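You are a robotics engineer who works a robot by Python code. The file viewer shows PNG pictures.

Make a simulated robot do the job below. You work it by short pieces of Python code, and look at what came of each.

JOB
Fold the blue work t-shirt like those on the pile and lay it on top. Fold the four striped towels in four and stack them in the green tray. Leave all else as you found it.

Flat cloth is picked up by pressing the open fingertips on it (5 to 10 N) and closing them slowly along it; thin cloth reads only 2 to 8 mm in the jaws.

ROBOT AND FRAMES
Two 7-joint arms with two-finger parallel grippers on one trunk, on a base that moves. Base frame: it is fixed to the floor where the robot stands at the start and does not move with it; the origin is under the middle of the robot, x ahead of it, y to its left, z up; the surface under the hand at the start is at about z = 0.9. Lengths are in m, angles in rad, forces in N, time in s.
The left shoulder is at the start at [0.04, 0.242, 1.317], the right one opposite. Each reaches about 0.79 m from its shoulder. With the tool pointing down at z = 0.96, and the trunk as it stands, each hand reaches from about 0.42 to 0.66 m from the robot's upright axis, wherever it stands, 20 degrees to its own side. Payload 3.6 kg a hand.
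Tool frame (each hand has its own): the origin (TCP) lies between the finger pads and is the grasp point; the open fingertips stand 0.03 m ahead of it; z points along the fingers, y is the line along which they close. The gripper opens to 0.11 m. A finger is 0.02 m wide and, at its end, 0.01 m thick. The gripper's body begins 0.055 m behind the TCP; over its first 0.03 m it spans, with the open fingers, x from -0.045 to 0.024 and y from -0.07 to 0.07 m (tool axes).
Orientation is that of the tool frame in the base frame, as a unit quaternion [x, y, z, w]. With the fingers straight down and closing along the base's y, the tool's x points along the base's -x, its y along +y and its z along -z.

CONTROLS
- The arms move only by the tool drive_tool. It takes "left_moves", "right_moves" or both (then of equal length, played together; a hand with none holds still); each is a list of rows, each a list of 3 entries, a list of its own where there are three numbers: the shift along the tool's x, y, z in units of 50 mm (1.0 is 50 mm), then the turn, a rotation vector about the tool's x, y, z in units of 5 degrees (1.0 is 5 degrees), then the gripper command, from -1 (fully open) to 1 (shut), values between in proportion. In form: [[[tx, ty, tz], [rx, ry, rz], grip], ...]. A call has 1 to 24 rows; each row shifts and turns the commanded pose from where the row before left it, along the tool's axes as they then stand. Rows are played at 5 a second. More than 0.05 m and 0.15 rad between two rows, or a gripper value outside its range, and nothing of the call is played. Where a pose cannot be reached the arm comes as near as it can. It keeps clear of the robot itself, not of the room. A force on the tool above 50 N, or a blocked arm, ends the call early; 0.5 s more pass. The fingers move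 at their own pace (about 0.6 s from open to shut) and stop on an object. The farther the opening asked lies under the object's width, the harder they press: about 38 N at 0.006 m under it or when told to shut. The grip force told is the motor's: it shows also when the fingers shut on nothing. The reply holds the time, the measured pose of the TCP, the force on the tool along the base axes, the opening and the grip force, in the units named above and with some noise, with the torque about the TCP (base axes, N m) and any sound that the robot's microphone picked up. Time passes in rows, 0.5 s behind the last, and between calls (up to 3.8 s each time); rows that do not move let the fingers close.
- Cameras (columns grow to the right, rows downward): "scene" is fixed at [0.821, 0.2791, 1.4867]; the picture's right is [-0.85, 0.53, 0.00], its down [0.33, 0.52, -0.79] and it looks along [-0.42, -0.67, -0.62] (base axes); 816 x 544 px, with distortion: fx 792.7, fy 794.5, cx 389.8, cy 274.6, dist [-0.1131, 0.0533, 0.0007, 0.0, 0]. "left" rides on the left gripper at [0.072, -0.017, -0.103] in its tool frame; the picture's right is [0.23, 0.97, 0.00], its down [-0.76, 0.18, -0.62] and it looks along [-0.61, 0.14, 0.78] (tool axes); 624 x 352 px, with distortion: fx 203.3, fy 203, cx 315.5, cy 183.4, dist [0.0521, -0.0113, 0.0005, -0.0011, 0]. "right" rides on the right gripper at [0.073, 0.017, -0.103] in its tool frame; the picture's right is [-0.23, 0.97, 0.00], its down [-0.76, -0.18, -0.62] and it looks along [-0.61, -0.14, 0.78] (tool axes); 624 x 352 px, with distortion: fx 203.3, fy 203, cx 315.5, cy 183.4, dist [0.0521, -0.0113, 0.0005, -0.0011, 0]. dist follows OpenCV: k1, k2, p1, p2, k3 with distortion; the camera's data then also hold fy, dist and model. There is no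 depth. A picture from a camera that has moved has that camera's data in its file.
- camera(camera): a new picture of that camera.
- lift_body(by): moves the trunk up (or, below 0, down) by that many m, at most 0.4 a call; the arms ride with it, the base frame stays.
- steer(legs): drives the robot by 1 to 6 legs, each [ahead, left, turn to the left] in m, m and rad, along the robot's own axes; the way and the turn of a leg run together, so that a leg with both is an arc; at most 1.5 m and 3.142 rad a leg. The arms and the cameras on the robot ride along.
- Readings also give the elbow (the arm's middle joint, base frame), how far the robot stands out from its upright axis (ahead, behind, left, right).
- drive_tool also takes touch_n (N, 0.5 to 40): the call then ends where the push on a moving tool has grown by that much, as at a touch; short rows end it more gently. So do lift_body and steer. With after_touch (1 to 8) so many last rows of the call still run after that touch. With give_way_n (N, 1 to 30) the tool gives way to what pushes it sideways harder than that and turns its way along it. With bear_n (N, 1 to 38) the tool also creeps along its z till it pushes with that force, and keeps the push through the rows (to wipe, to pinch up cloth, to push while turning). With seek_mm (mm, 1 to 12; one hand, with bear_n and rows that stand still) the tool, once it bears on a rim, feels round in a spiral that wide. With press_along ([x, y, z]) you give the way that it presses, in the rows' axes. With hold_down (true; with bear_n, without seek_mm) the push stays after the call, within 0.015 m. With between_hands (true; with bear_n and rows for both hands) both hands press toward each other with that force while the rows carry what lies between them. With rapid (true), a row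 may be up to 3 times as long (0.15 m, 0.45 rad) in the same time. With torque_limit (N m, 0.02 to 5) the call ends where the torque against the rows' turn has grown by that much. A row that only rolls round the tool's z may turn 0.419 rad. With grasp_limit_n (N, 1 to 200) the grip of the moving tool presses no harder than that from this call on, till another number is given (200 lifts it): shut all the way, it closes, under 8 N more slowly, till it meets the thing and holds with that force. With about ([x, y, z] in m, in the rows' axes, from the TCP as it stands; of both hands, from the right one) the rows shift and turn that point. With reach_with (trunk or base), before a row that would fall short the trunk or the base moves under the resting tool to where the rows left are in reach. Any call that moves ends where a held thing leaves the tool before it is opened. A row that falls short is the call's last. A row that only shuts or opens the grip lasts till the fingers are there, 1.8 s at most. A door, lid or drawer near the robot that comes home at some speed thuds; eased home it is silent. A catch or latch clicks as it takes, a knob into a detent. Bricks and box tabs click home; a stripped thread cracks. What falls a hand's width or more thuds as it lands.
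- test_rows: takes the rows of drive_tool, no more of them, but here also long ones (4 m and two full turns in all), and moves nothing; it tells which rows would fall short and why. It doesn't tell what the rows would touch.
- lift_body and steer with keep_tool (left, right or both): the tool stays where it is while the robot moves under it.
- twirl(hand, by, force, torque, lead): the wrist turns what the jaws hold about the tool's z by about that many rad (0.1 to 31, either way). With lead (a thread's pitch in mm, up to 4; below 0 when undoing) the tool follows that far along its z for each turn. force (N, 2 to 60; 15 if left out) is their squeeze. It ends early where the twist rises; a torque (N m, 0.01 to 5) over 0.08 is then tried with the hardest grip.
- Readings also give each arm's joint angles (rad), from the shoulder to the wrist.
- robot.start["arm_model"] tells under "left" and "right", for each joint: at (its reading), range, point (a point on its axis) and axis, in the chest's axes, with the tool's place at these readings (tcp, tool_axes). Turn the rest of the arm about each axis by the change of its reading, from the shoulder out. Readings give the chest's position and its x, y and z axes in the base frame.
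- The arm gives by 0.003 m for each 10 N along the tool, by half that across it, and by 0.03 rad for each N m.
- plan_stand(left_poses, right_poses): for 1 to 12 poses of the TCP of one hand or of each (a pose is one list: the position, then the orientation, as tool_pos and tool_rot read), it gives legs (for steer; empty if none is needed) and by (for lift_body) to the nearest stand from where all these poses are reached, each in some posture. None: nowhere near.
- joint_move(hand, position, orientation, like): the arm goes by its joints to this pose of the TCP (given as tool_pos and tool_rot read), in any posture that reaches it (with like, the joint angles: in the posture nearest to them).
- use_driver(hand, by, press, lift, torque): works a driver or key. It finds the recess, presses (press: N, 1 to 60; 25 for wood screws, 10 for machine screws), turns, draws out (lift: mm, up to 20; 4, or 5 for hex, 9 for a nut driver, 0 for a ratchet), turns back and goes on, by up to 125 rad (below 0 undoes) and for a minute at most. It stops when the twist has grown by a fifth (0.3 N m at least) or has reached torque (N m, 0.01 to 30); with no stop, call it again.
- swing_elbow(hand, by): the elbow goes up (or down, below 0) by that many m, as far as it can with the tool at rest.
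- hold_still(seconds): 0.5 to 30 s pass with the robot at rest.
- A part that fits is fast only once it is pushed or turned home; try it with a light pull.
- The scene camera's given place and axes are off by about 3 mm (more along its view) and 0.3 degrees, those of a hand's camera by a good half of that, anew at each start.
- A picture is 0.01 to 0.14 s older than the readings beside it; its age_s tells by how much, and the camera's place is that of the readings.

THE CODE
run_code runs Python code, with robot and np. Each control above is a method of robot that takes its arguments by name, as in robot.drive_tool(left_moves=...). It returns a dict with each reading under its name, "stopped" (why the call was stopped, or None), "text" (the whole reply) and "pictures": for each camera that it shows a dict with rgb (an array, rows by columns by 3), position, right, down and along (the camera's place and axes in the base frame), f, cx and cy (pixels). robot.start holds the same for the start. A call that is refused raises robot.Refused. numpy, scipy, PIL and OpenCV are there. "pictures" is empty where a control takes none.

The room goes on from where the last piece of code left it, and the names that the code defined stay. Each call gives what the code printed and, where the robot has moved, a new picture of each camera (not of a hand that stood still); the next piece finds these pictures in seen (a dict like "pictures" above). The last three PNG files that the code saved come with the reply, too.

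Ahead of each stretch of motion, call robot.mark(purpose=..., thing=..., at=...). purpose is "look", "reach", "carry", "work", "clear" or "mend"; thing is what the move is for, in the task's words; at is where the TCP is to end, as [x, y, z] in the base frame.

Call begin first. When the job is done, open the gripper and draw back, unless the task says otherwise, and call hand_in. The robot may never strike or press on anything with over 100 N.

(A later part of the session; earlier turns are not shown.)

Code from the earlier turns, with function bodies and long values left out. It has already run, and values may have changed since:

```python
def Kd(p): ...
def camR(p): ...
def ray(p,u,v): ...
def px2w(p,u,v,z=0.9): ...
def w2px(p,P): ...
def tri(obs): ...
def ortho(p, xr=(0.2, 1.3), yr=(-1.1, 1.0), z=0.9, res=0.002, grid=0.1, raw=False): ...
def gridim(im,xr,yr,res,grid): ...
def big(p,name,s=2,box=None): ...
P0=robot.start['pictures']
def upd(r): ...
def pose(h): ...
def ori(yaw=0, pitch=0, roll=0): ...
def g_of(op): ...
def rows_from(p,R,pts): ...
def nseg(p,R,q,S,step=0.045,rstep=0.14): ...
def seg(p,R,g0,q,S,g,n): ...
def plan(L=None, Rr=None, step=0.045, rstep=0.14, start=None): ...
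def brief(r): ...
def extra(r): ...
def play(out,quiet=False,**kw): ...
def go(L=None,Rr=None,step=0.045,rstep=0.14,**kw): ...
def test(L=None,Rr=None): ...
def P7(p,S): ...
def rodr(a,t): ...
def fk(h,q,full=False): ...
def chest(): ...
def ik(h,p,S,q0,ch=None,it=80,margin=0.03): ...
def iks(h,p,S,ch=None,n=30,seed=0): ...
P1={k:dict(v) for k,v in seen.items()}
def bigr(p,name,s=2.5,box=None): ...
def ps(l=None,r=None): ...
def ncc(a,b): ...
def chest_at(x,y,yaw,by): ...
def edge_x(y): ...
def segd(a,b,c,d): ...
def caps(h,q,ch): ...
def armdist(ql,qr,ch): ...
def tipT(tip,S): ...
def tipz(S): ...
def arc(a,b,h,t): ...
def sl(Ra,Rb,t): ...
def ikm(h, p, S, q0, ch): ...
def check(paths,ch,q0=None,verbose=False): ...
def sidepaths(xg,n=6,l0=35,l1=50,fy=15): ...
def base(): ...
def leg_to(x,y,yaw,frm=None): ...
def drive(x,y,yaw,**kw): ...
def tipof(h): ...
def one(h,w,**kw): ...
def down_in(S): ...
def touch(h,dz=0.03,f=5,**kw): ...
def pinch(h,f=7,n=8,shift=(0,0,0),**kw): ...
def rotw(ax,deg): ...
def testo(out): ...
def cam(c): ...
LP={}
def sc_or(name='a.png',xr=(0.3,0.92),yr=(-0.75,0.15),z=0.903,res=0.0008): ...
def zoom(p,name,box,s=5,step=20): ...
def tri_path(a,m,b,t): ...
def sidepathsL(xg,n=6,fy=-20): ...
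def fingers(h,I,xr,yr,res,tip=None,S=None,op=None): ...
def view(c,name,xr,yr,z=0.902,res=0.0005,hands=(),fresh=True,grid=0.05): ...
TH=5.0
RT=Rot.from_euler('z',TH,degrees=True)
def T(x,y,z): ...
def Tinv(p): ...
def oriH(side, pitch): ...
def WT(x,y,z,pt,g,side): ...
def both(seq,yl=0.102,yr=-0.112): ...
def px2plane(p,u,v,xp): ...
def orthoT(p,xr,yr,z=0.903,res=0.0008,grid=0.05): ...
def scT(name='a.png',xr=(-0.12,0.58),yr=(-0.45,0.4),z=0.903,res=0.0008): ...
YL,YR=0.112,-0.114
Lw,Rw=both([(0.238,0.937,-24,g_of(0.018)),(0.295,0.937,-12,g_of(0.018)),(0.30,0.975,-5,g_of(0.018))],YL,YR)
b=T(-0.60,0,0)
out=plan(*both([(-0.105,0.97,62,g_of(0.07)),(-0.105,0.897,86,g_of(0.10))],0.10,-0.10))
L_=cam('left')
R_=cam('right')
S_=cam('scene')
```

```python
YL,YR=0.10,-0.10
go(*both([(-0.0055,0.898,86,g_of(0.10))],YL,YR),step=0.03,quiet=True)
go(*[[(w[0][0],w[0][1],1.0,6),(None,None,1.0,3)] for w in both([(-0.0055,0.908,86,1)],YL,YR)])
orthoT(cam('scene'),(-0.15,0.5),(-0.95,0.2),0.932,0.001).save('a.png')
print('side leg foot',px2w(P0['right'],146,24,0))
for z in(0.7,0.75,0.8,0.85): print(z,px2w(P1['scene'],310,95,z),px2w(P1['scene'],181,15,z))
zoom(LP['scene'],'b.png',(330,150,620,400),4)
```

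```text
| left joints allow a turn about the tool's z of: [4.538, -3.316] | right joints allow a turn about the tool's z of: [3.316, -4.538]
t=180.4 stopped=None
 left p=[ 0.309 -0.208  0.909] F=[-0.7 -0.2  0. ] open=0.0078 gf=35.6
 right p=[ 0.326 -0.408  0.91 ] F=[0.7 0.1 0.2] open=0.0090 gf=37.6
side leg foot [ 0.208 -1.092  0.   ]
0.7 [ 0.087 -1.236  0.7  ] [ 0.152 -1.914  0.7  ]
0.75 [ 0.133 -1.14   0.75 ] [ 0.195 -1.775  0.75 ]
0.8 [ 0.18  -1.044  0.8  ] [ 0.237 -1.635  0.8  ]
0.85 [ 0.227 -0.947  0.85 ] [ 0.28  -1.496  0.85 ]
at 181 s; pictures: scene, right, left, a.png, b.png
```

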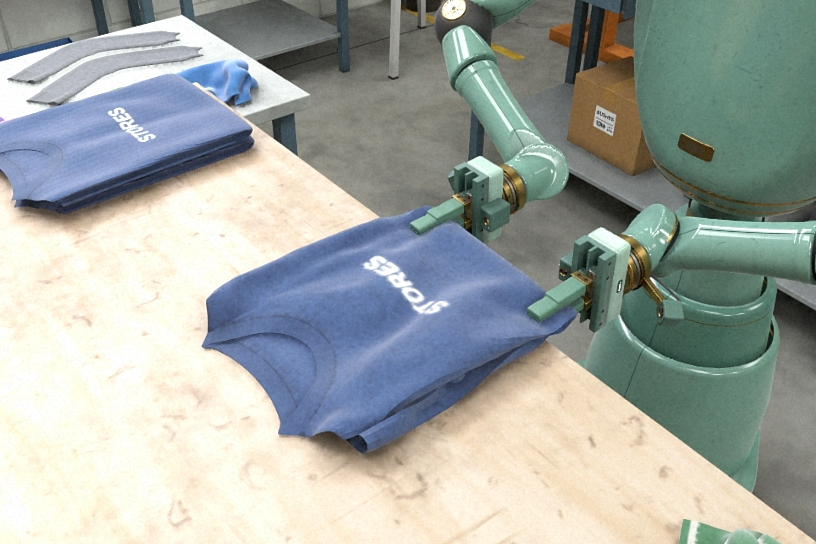

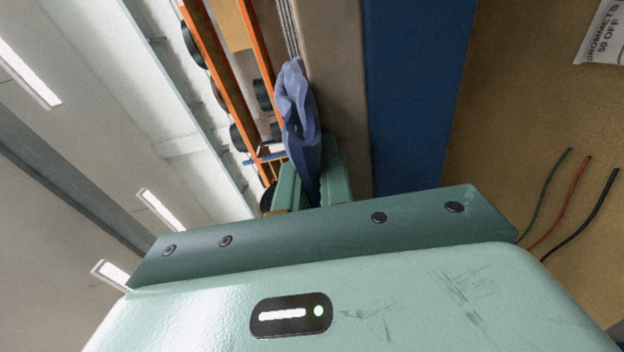

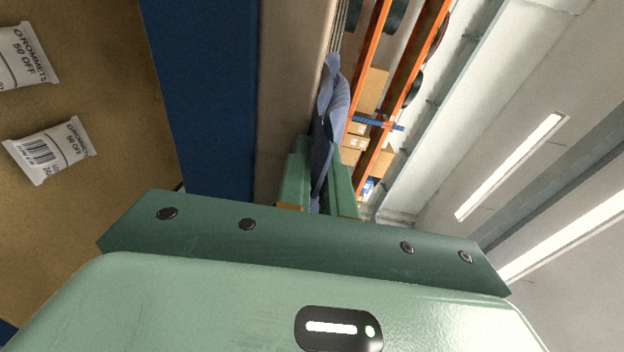

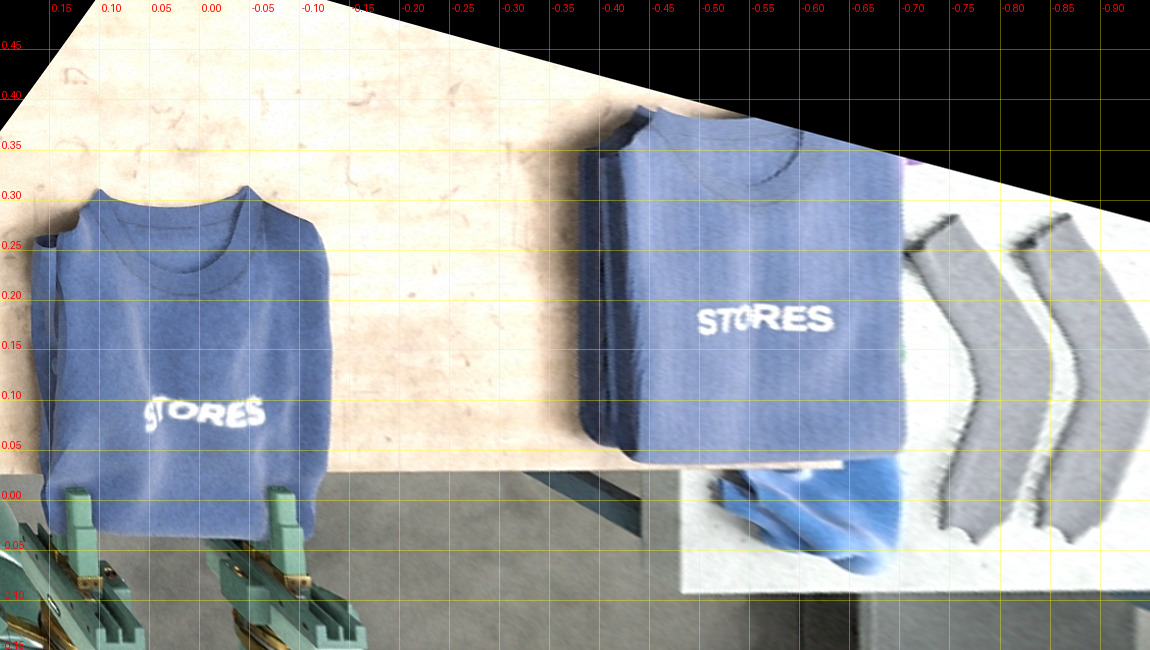

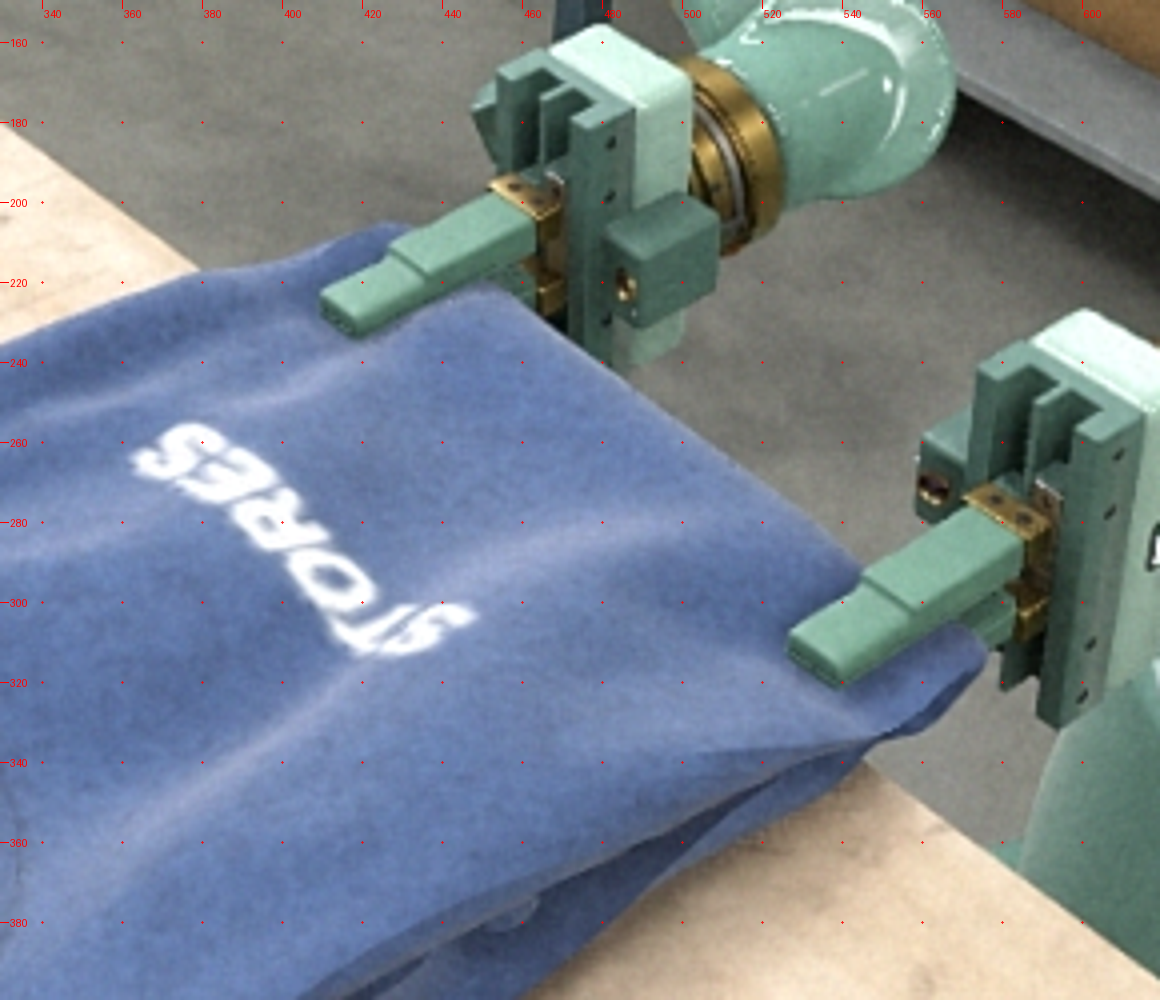

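```python
def laypaths(yc=-0.565,pt=50):
    pa={}
    for h,sg in(('left',1),('right',-1)):
        pa[h]=[(tipT(T(x,yc+0.1*sg,z),oriH(sg,p)),oriH(sg,p)) for x,z,p in((0.375,1.27,pt),(0.375,1.225,pt),(0.29,1.15,pt),(0.2,1.06,pt+5),(0.088,0.965,pt+12),(0.02,0.99,pt+12))]
    return pa
for xb in(-0.33,-0.38):
  for yb in(-0.42,):
    for yw in(5,-5,-12):
      for by in(-0.1,0.0):
        b=T(xb,yb,0);ch=chest_at(b[0],b[1],yw,by)
        print(xb,yb,yw,by,check(laypaths(),ch,{h:np.array([1.6,0.3,-1.1,1.2,1.6,-1.8,0]) for h in('left','right')}))
```

```text
-0.33 -0.42 5 -0.1 ({'left': 0.0002, 'right': 0.0942}, 0.1, 1.065, 0.03)
-0.33 -0.42 5 0.0 ({'left': 0.0002, 'right': 0.0002}, 0.1, 1.084, 0.04)
-0.33 -0.42 -5 -0.1 ({'left': 0.0001, 'right': 0.07}, 0.099, 1.083, 0.03)
-0.33 -0.42 -5 0.0 ({'left': 0.0001, 'right': 0.0002}, 0.1, 1.064, 0.03)
-0.33 -0.42 -12 -0.1 ({'left': 0.0001, 'right': 0.0477}, 0.098, 1.067, 0.03)
-0.33 -0.42 -12 0.0 ({'left': 0.0002, 'right': 0.0002}, 0.1, 1.04, 0.03)
-0.38 -0.42 5 -0.1 ({'left': 0.066, 'right': 0.0653}, 0.1, 0.977, 0.03)
-0.38 -0.42 5 0.0 ({'left': 0.2574, 'right': 0.0002}, 0.151, 1.064, 0.03)
-0.38 -0.42 -5 -0.1 ({'left': 0.0002, 'right': 0.0323}, 0.099, 1.063, 0.03)
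-0.38 -0.42 -5 0.0 ({'left': 0.0002, 'right': 0.0001}, 0.1, 1.094, 0.24)
-0.38 -0.42 -12 -0.1 ({'left': 0.0002, 'right': 0.0202}, 0.1, 1.064, 0.03)
-0.38 -0.42 -12 0.0 ({'left': 0.0002, 'right': 0.025}, 0.1, 1.084, 0.03)
at 181 s; pictures: none, as the robot has not moved
```

```python
robot.mark(purpose='carry',thing='folded blue t-shirt to the pile',at=list(T(0.088,-0.465,0.98)))
out=plan(*both([(-0.012,0.935,82,1),(0.02,1.05,65,1),(0.035,1.19,50,1)],YL,YR),step=0.025)
if testo(out): play(out)
r=upd(robot.lift_body(by=0.10));brief(r);extra(r)
```

```text
every row is in reach
  | left joints allow a turn about the tool's z of: [3.142, -2.793] | right joints allow a turn about the tool's z of: [2.793, -3.142]
t=185.9 stopped=None
 left p=[ 0.356 -0.205  1.21 ] F=[-0.3 -0.3 -1. ] open=0.0077 gf=35.6
 right p=[ 0.374 -0.404  1.209] F=[ 0.5  0.1 -1.1] open=0.0088 gf=37.3
t=188.1 stopped=None
 left p=[ 0.357 -0.204  1.309] F=[ 0.  -0.2 -1. ] open=0.0077 gf=35.0
 right p=[ 0.375 -0.404  1.307] F=[ 0.5  0.1 -1.2] open=0.0088 gf=37.5
at 188 s; pictures: scene, right, left
```

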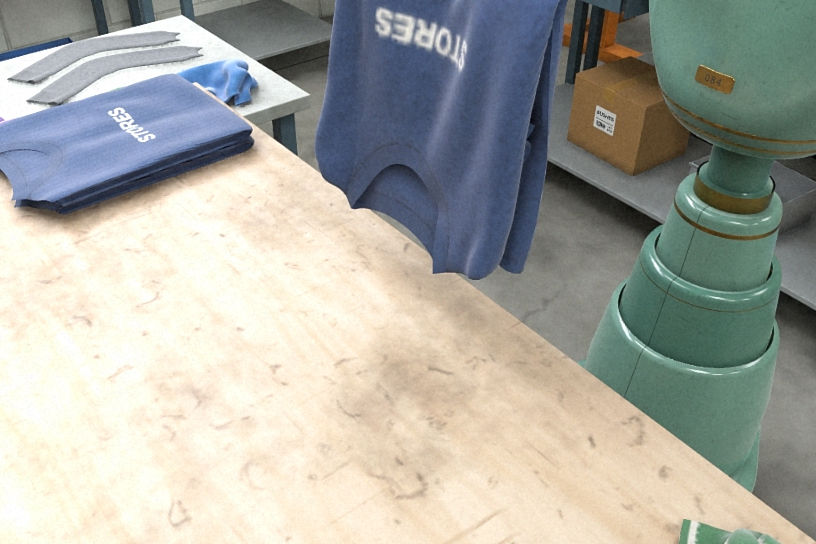

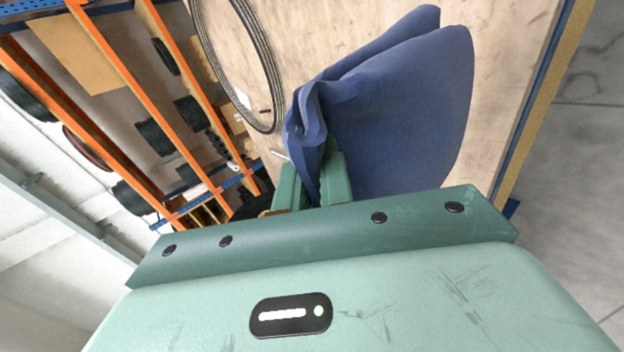

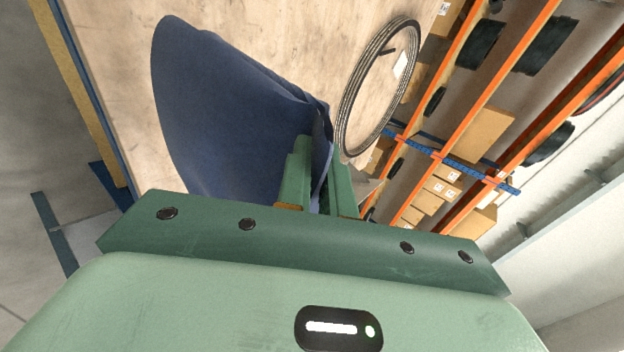

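```python
s=seen
print(Tinv(tipof('left')),Tinv(tipof('right')))
for a in ([(s['scene'],520,272),(s['left'],165,17)],[(s['scene'],478,278),(s['left'],207,30)],[(s['scene'],324,176),(s['right'],430,5)]):
    X,e=tri(a);print(Tinv(X),e)
for uv in((433,272),(351,207)):
    p=s['scene'];o=Tinv(p['position']);d=RT.inv().apply(ray(p,*uv));yy=0.076 if uv[0]>400 else -0.076;print('collar tip',o+d*(yy-o[1])/d[1])
b=T(-0.38,-0.42,0);drive(b[0],b[1],-5)
print(Tinv(tipof('left')),Tinv(tipof('right')))
```

```text
[0.036 0.1   1.29 ] [ 0.036 -0.1    1.288]
[0.057 0.134 1.022] [4.404502377815955, 5.463360293791526]
[0.103 0.127 1.03 ] [1.6823328245924503, 1.657648076112504]
[ 0.101 -0.145  1.011] [4.727490655394767, 4.208773018101307]
collar tip [0.112 0.076 1.009]
collar tip [ 0.105 -0.076  1.003]
t=193.1 stopped=None
 left p=[ 0.62  -0.698  1.309] F=[-0.4 -0.1 -1. ] open=0.0077 gf=35.5
 right p=[ 0.605 -0.897  1.309] F=[ 0.4 -0.1 -1. ] open=0.0088 gf=37.2
 base [ 0.002 -0.753] -4.6
[ 0.254 -0.418  1.29 ] [ 0.222 -0.616  1.289]
at 194 s; pictures: scene, right, left
```

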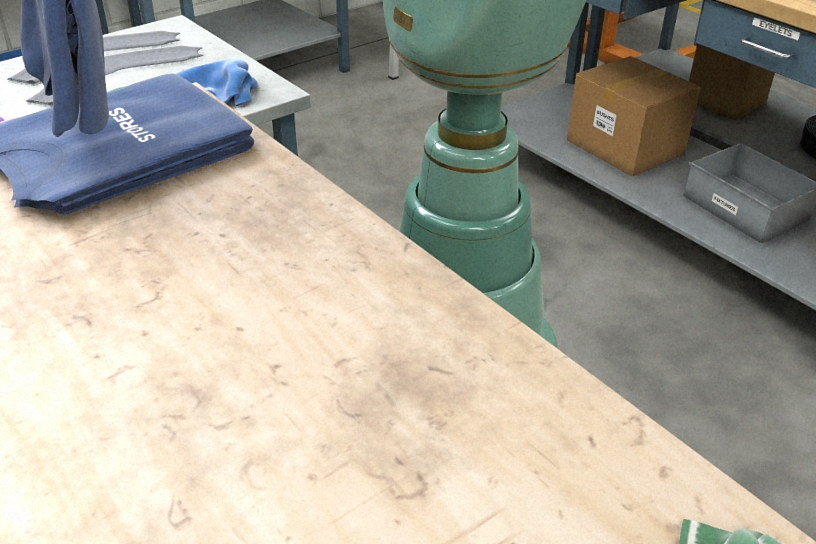

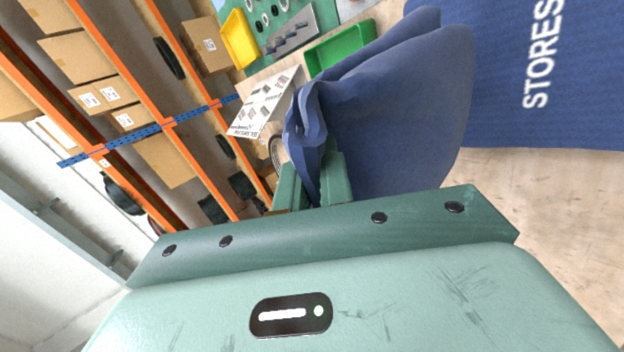

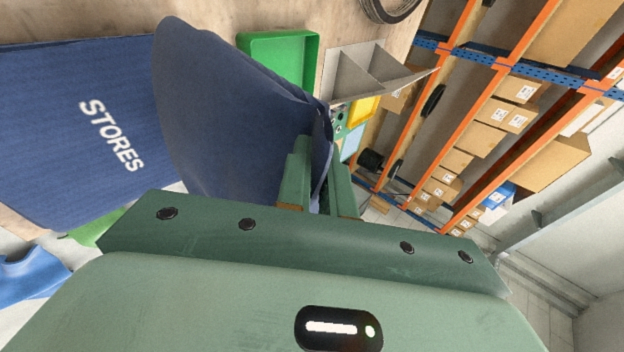

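```python
P4={k:dict(v) for k,v in seen.items()}
orthoT(seen['left'],(-0.1,0.8),(-0.85,-0.25),0.93,0.001).save('a.png')
orthoT(seen['right'],(-0.1,0.8),(-0.85,-0.25),0.93,0.001).save('b.png')
```

```text
at 194 s; pictures: a.png, b.png
```

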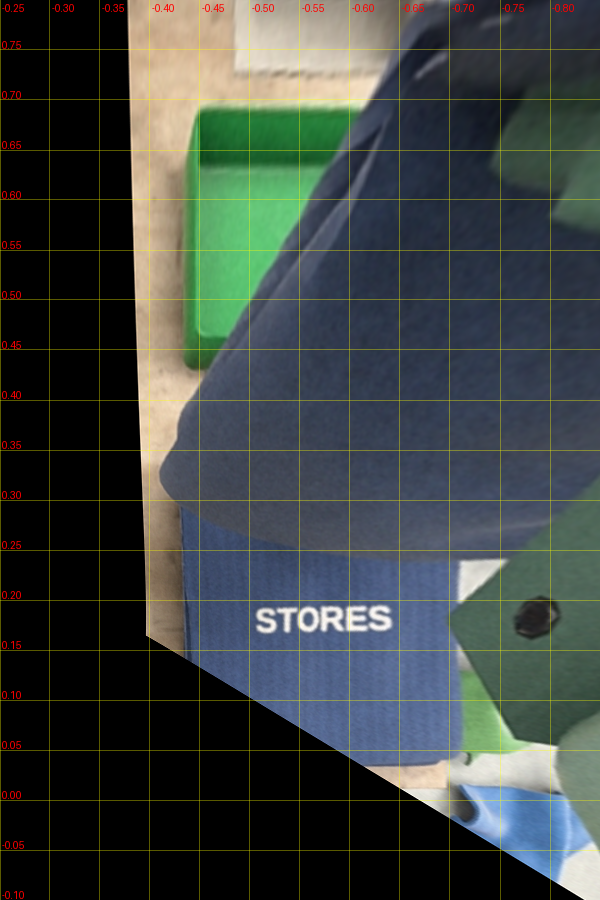

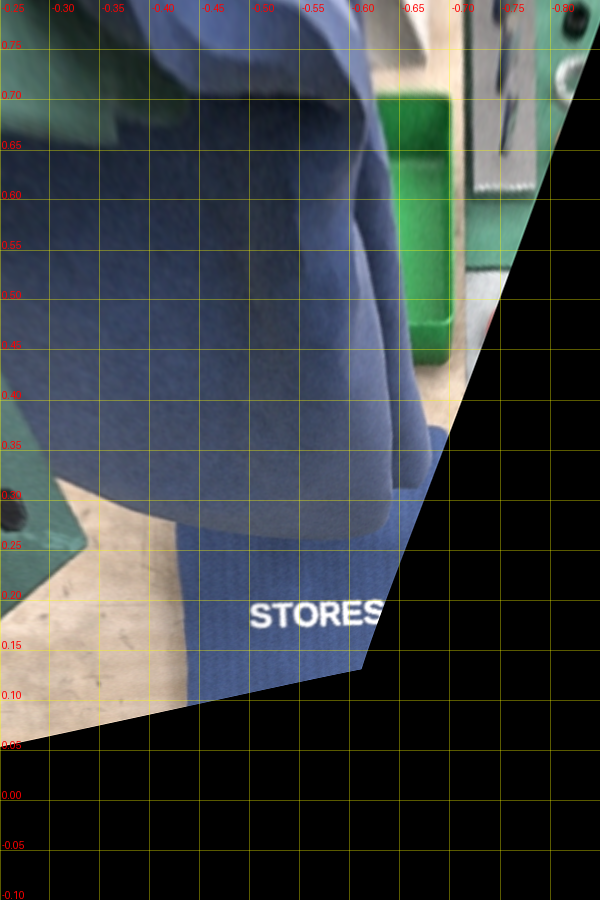

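```python
YL,YR=-0.471,-0.671
out=plan(*both([(0.345,1.235,50,1)],YL+0.003,YR+0.003),step=0.02)
if testo(out): play(out)
zoom(cam('scene'),'a.png',(0,0,300,260),3.5)
out=plan(*both([(0.312,1.195,50,1),(0.25,1.13,52,1)],YL+0.002,YR+0.002),step=0.015)
if testo(out): play(out)
zoom(cam('scene'),'b.png',(0,0,300,260),3.5)
```

```text
every row is in reach
  | left joints allow a turn about the tool's z of: [2.967, -3.665] | right joints allow a turn about the tool's z of: [4.363, -2.269]
t=196.8 stopped=None
 left p=[ 0.714 -0.743  1.254] F=[-0.4 -0.3 -0.9] open=0.0077 gf=35.2
 right p=[ 0.731 -0.943  1.254] F=[ 0.4  0.1 -0.8] open=0.0088 gf=37.8
every row is in reach
  | left joints allow a turn about the tool's z of: [3.665, -3.491] | right joints allow a turn about the tool's z of: [4.363, -3.316]
t=201.4 stopped=None
 left p=[ 0.62  -0.755  1.149] F=[ 0.   0.1 -0.7] open=0.0077 gf=35.6
 right p=[ 0.638 -0.953  1.149] F=[ 0.8 -0.4 -0.6] open=0.0088 gf=37.3
at 202 s; pictures: scene, right, left, a.png, b.png
```

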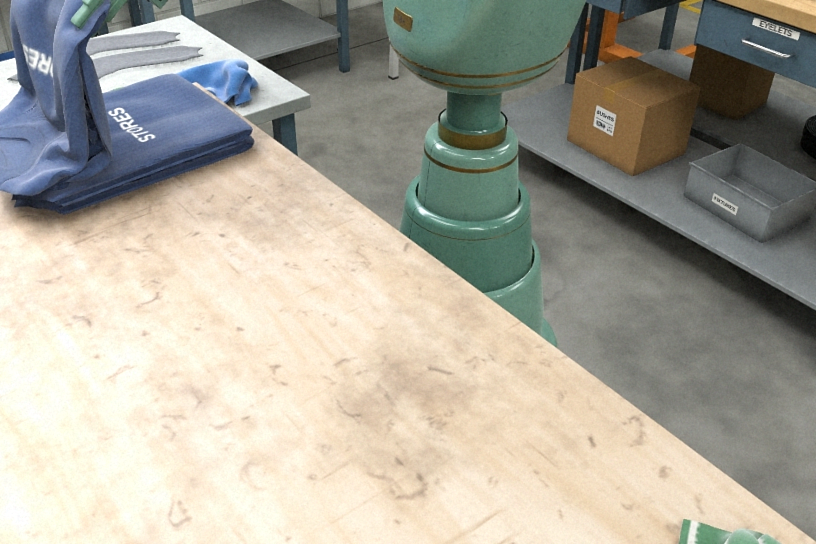

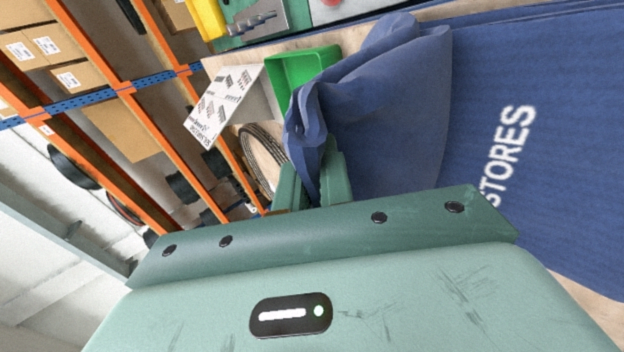

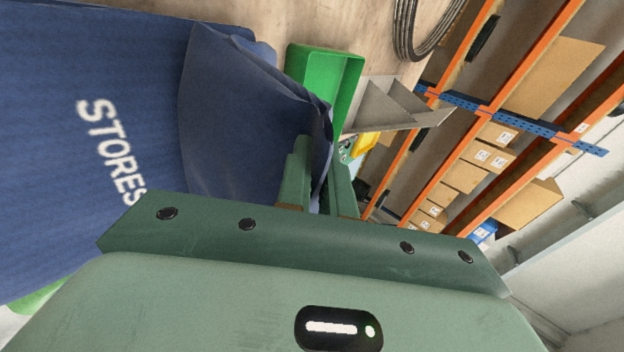

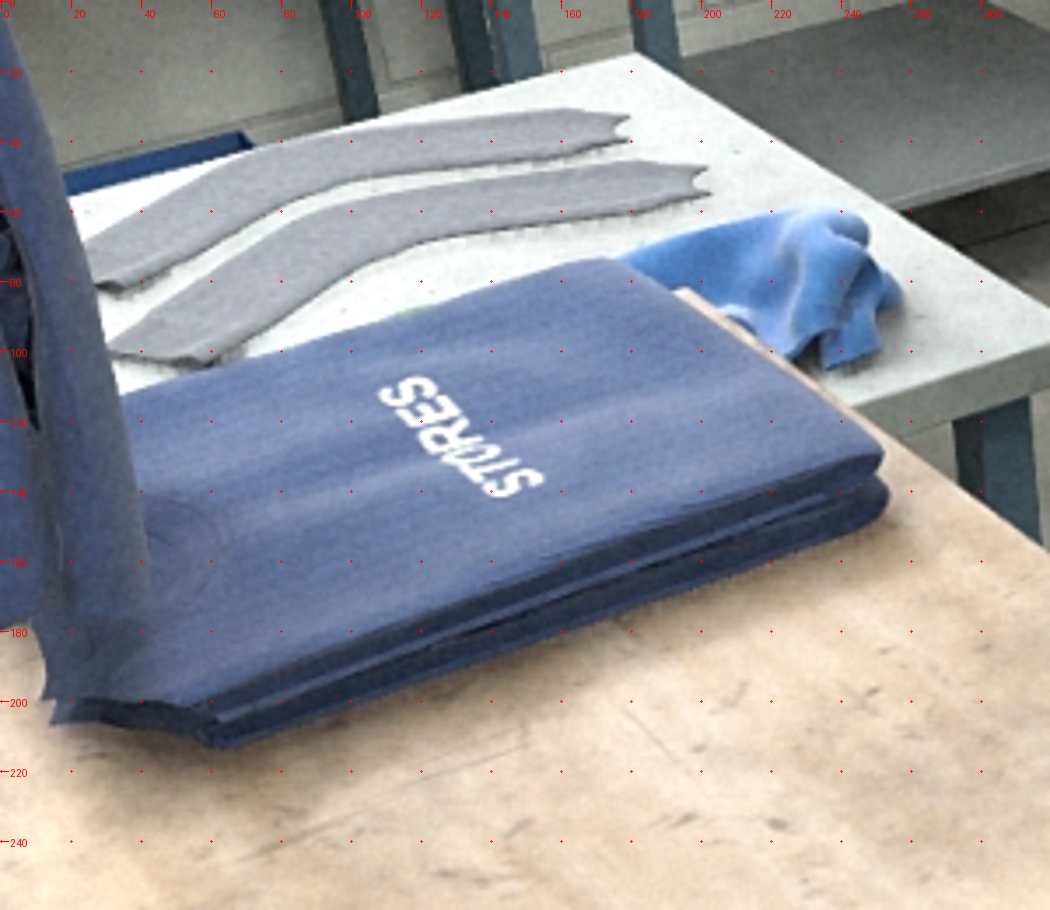

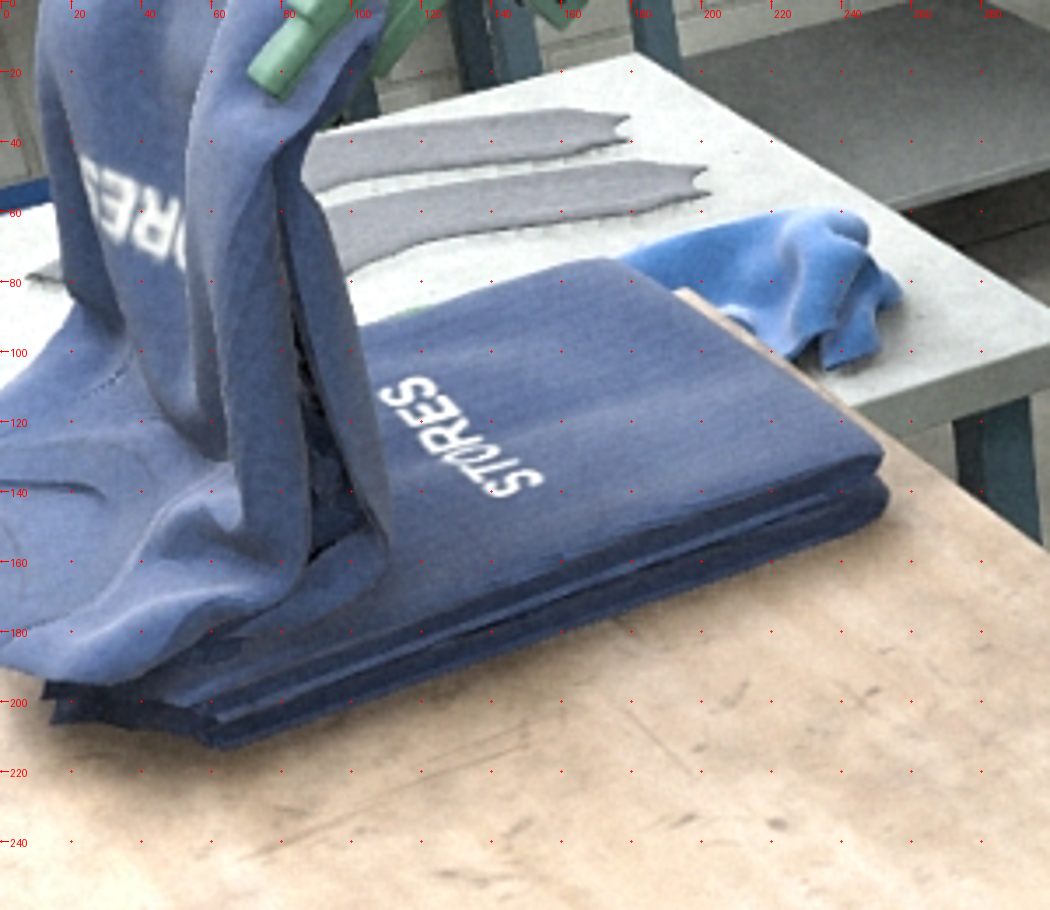

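```python
out=plan(*both([(0.165,1.06,56,1),(0.10,0.99,62,1),(0.082,0.965,66,1)],YL,YR),step=0.015)
if testo(out): play(out)
zoom(cam('scene'),'b.png',(0,0,330,260),3.5)
orthoT(LP['scene'],(-0.1,0.5),(-0.85,-0.3),0.95,0.0008).save('a.png')
```

```text
every row is in reach
  | left joints allow a turn about the tool's z of: [4.712, -2.967] | right joints allow a turn about the tool's z of: [4.014, -4.189]
t=207.3 stopped=None
 left p=[ 0.448 -0.768  0.977] F=[-0.1  0.1 -0.3] open=0.0077 gf=35.5
 right p=[ 0.466 -0.969  0.977] F=[ 0.9 -0.3 -0.3] open=0.0087 gf=37.5
at 208 s; pictures: scene, right, left, b.png, a.png
```

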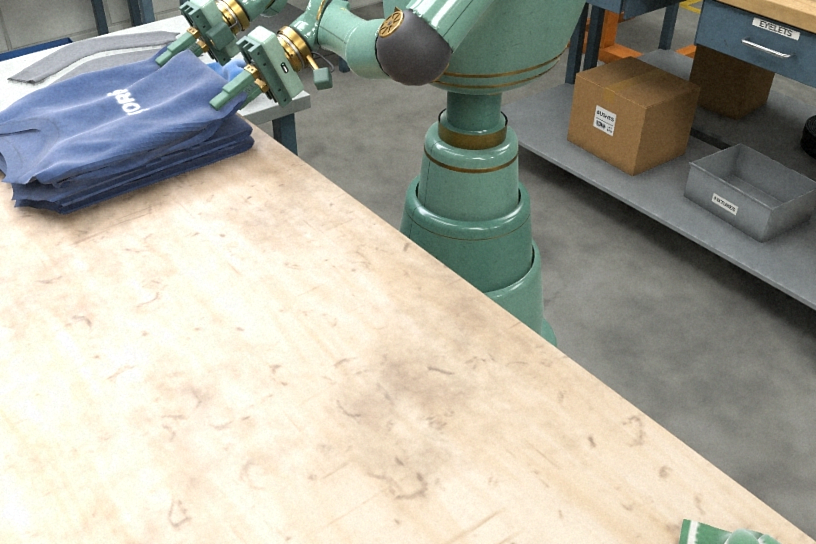

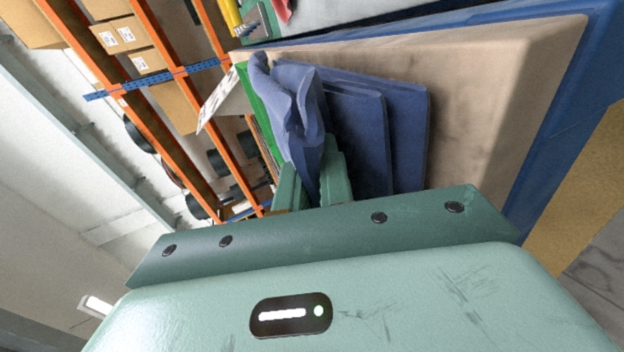

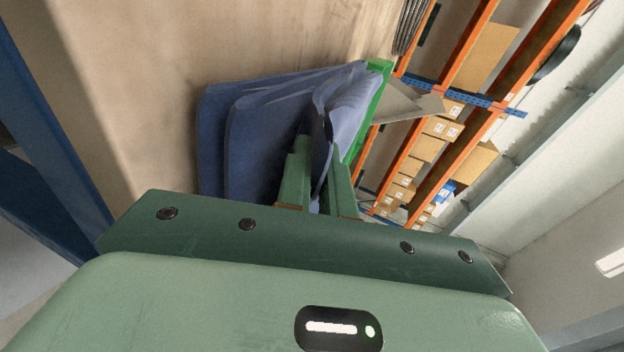

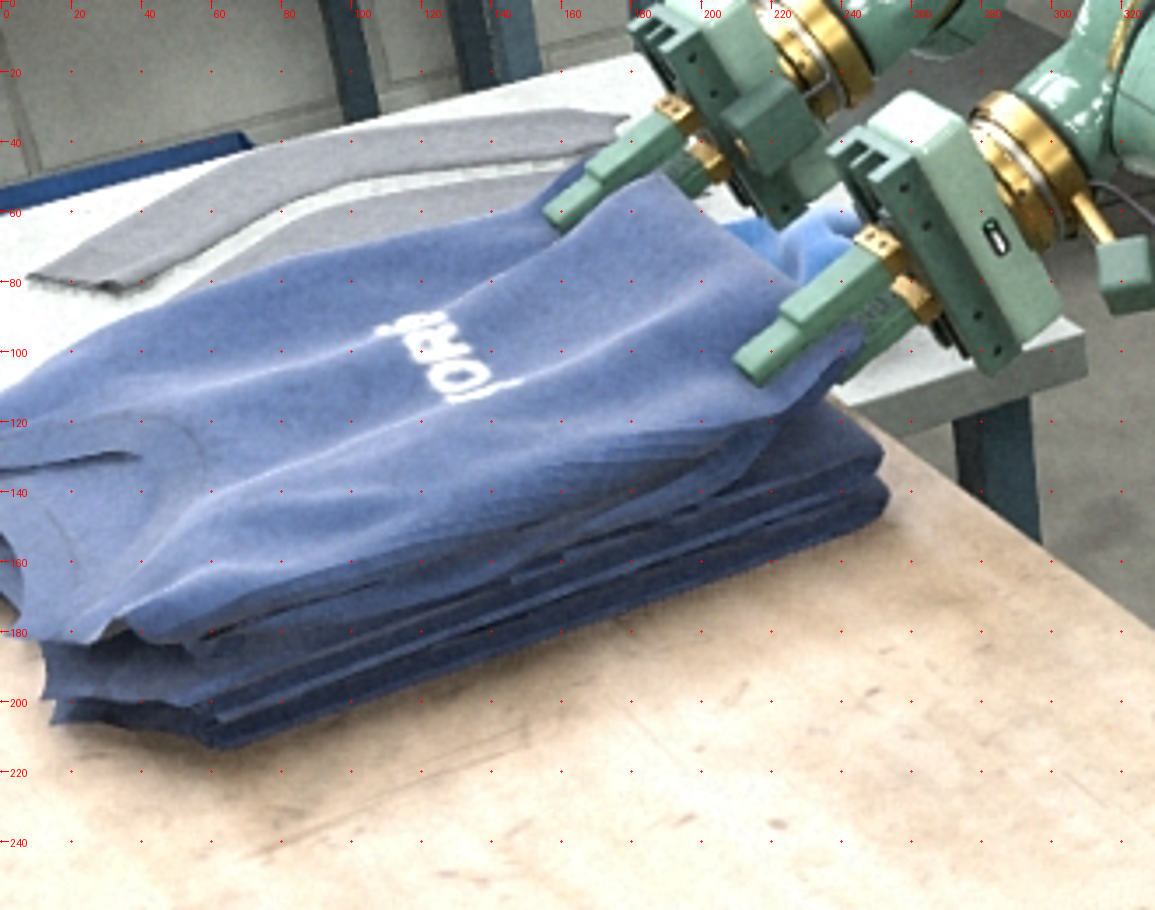

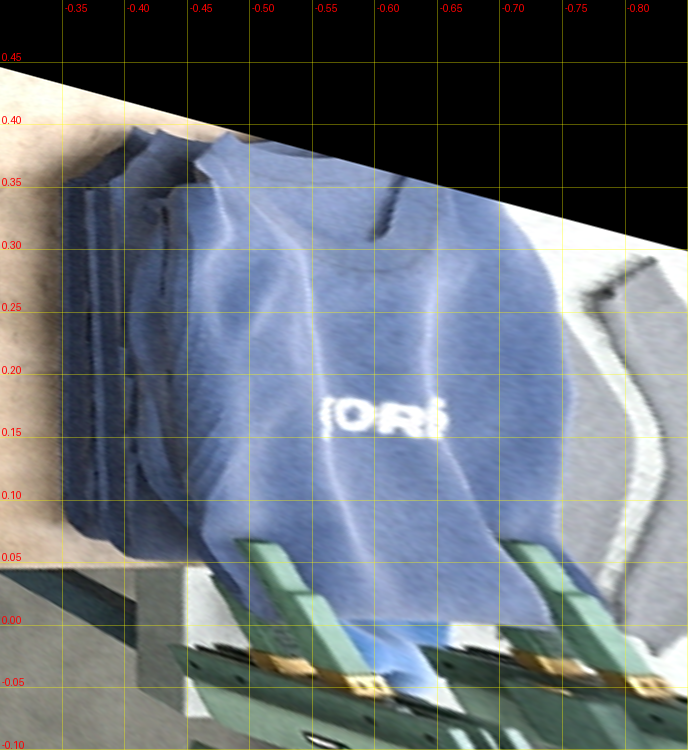

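```python
go(*both([(0.08,0.954,70,1)],YL,YR),step=0.01,quiet=True)
robot.mark(purpose='clear',thing='folded blue t-shirt on the pile',at=list(T(-0.03,YL,1.05)))
Lw,Rw=both([(0.079,0.957,70,g_of(0.024)),(0.012,0.966,70,g_of(0.03)),(0.0,1.0,62,g_of(0.03)),(0.03,1.08,45,g_of(0.03))],YL,YR)
Lw[0]=Lw[0]+(3,)
out=plan(Lw,Rw,step=0.018)
if testo(out): play(out)
zoom(cam('scene'),'b.png',(0,0,330,260),3.5)
orthoT(LP['scene'],(-0.1,0.5),(-0.85,-0.3),0.955,0.0008).save('a.png')
```

```text
left hand would fall short: row 9, 10, 11, 12, 13, 14, 15, 16 (row 9: the arm would meet the robot's body; short by 0.008 m and 0.035 rad; another posture of the arm reaches the last pose; with reach_with the robot looks for a place from which the rows are in reach)
at 216 s; pictures: scene, right, left, b.png, a.png
```

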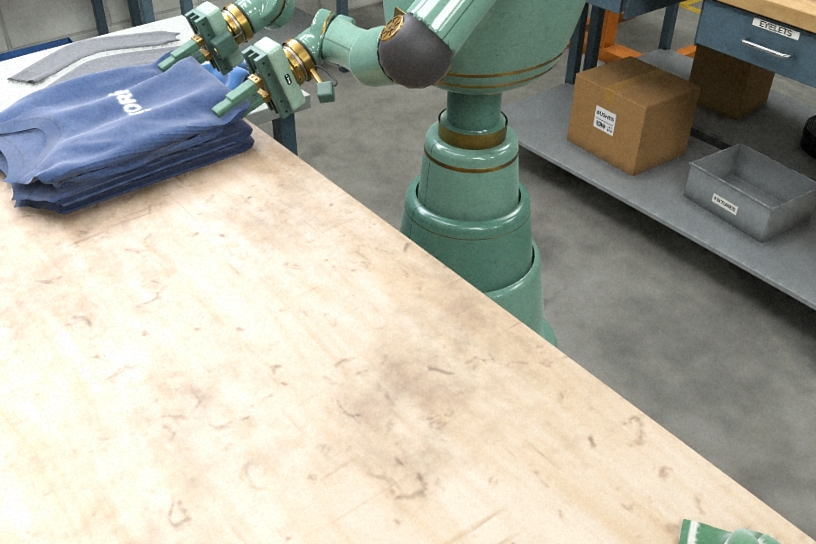

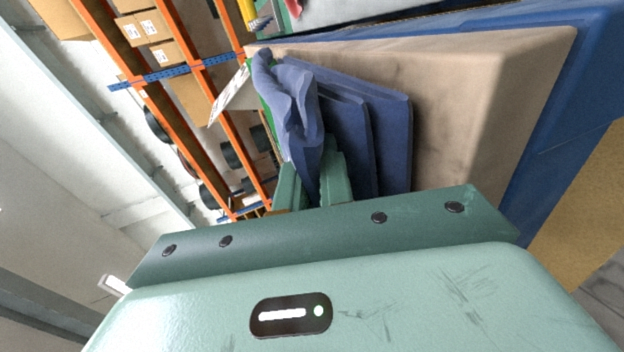

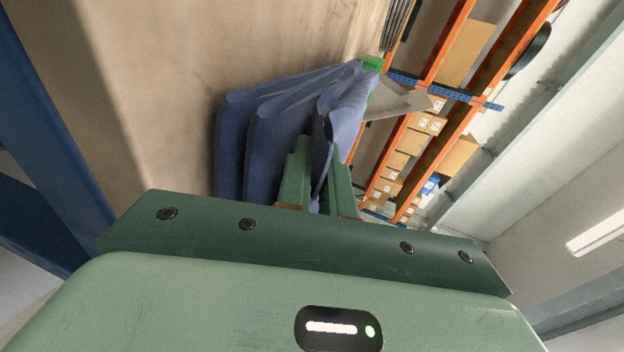

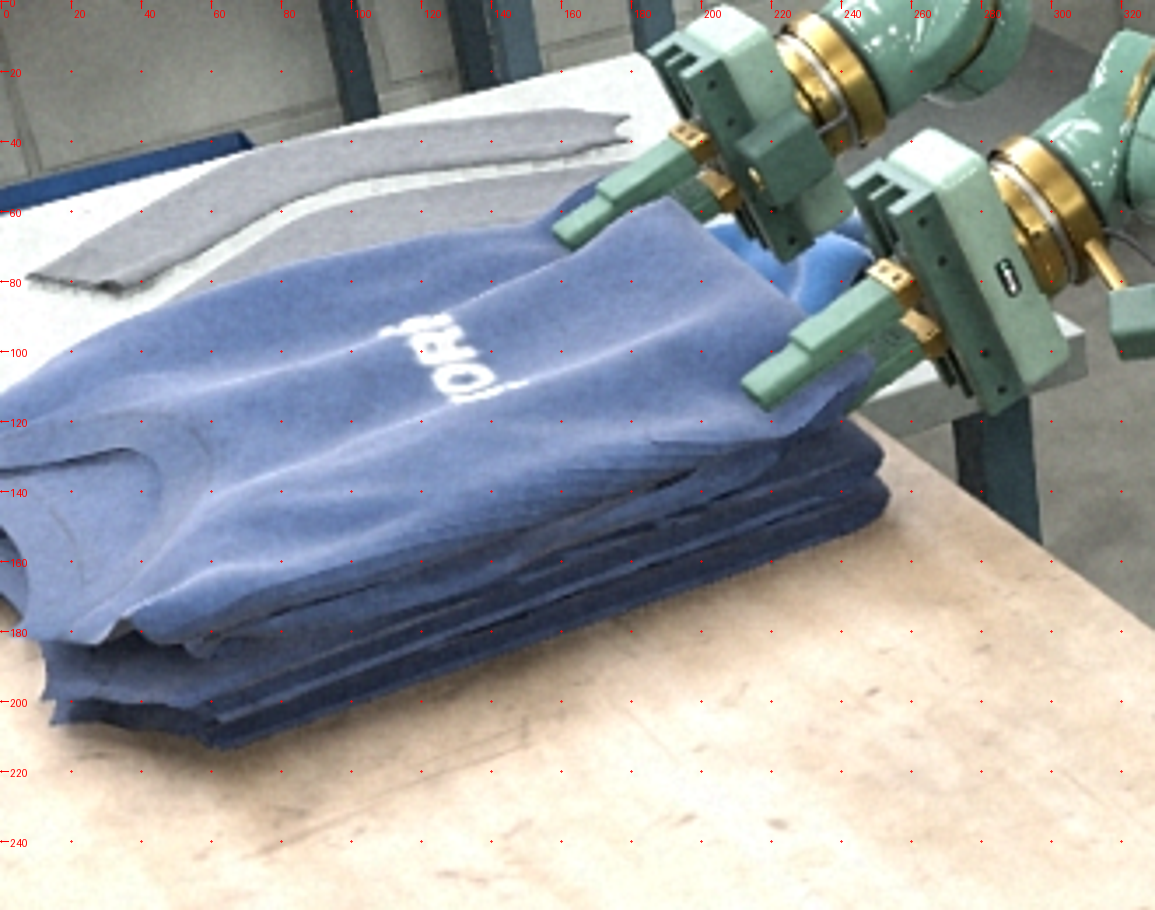

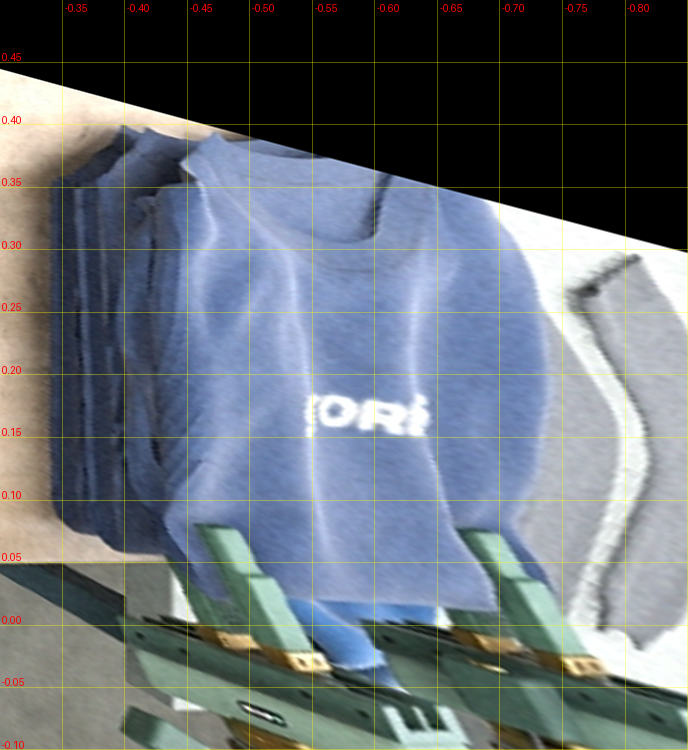

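```python
Lw,Rw=both([(0.078,0.958,70,g_of(0.024))],YL,YR);Lw[0]=Lw[0]+(3,)
go(Lw,Rw,quiet=True)
b=base();t=np.array([b[0],b[1],0])+RT.apply([-0.085,0,0]);drive(t[0],t[1],np.degrees(b[2]))
zoom(cam('scene'),'b.png',(0,0,330,260),3.5)
out=plan(*both([(0.0,1.02,60,g_of(0.03)),(0.08,1.13,35,g_of(0.03))],YL,YR))
if testo(out): play(out)
zoom(cam('scene'),'c.png',(0,0,330,260),3.5)
orthoT(LP['scene'],(-0.1,0.5),(-0.85,-0.3),0.955,0.0008).save('a.png')
```

```text
t=223.6 stopped=None
 left p=[ 0.359 -0.777  0.968] F=[-0.2  0.4 -0.2] open=0.0239 gf=0.2
 right p=[ 0.377 -0.976  0.969] F=[ 0.4 -1.1  4.5] open=0.0237 gf=0.1
 base [-0.081 -0.761] -4.5
every row is in reach
  | left joints allow a turn about the tool's z of: [3.491, -3.142] | right joints allow a turn about the tool's z of: [4.014, -2.793]
t=227.4 stopped=None
 left p=[ 0.457 -0.769  1.154] F=[-0.3  0.1 -0.2] open=0.0298 gf=0.1
 right p=[ 0.475 -0.967  1.154] F=[ 0.3 -0.4 -0.1] open=0.0298 gf=0.0
at 228 s; pictures: scene, right, left, b.png, c.png, a.png
```

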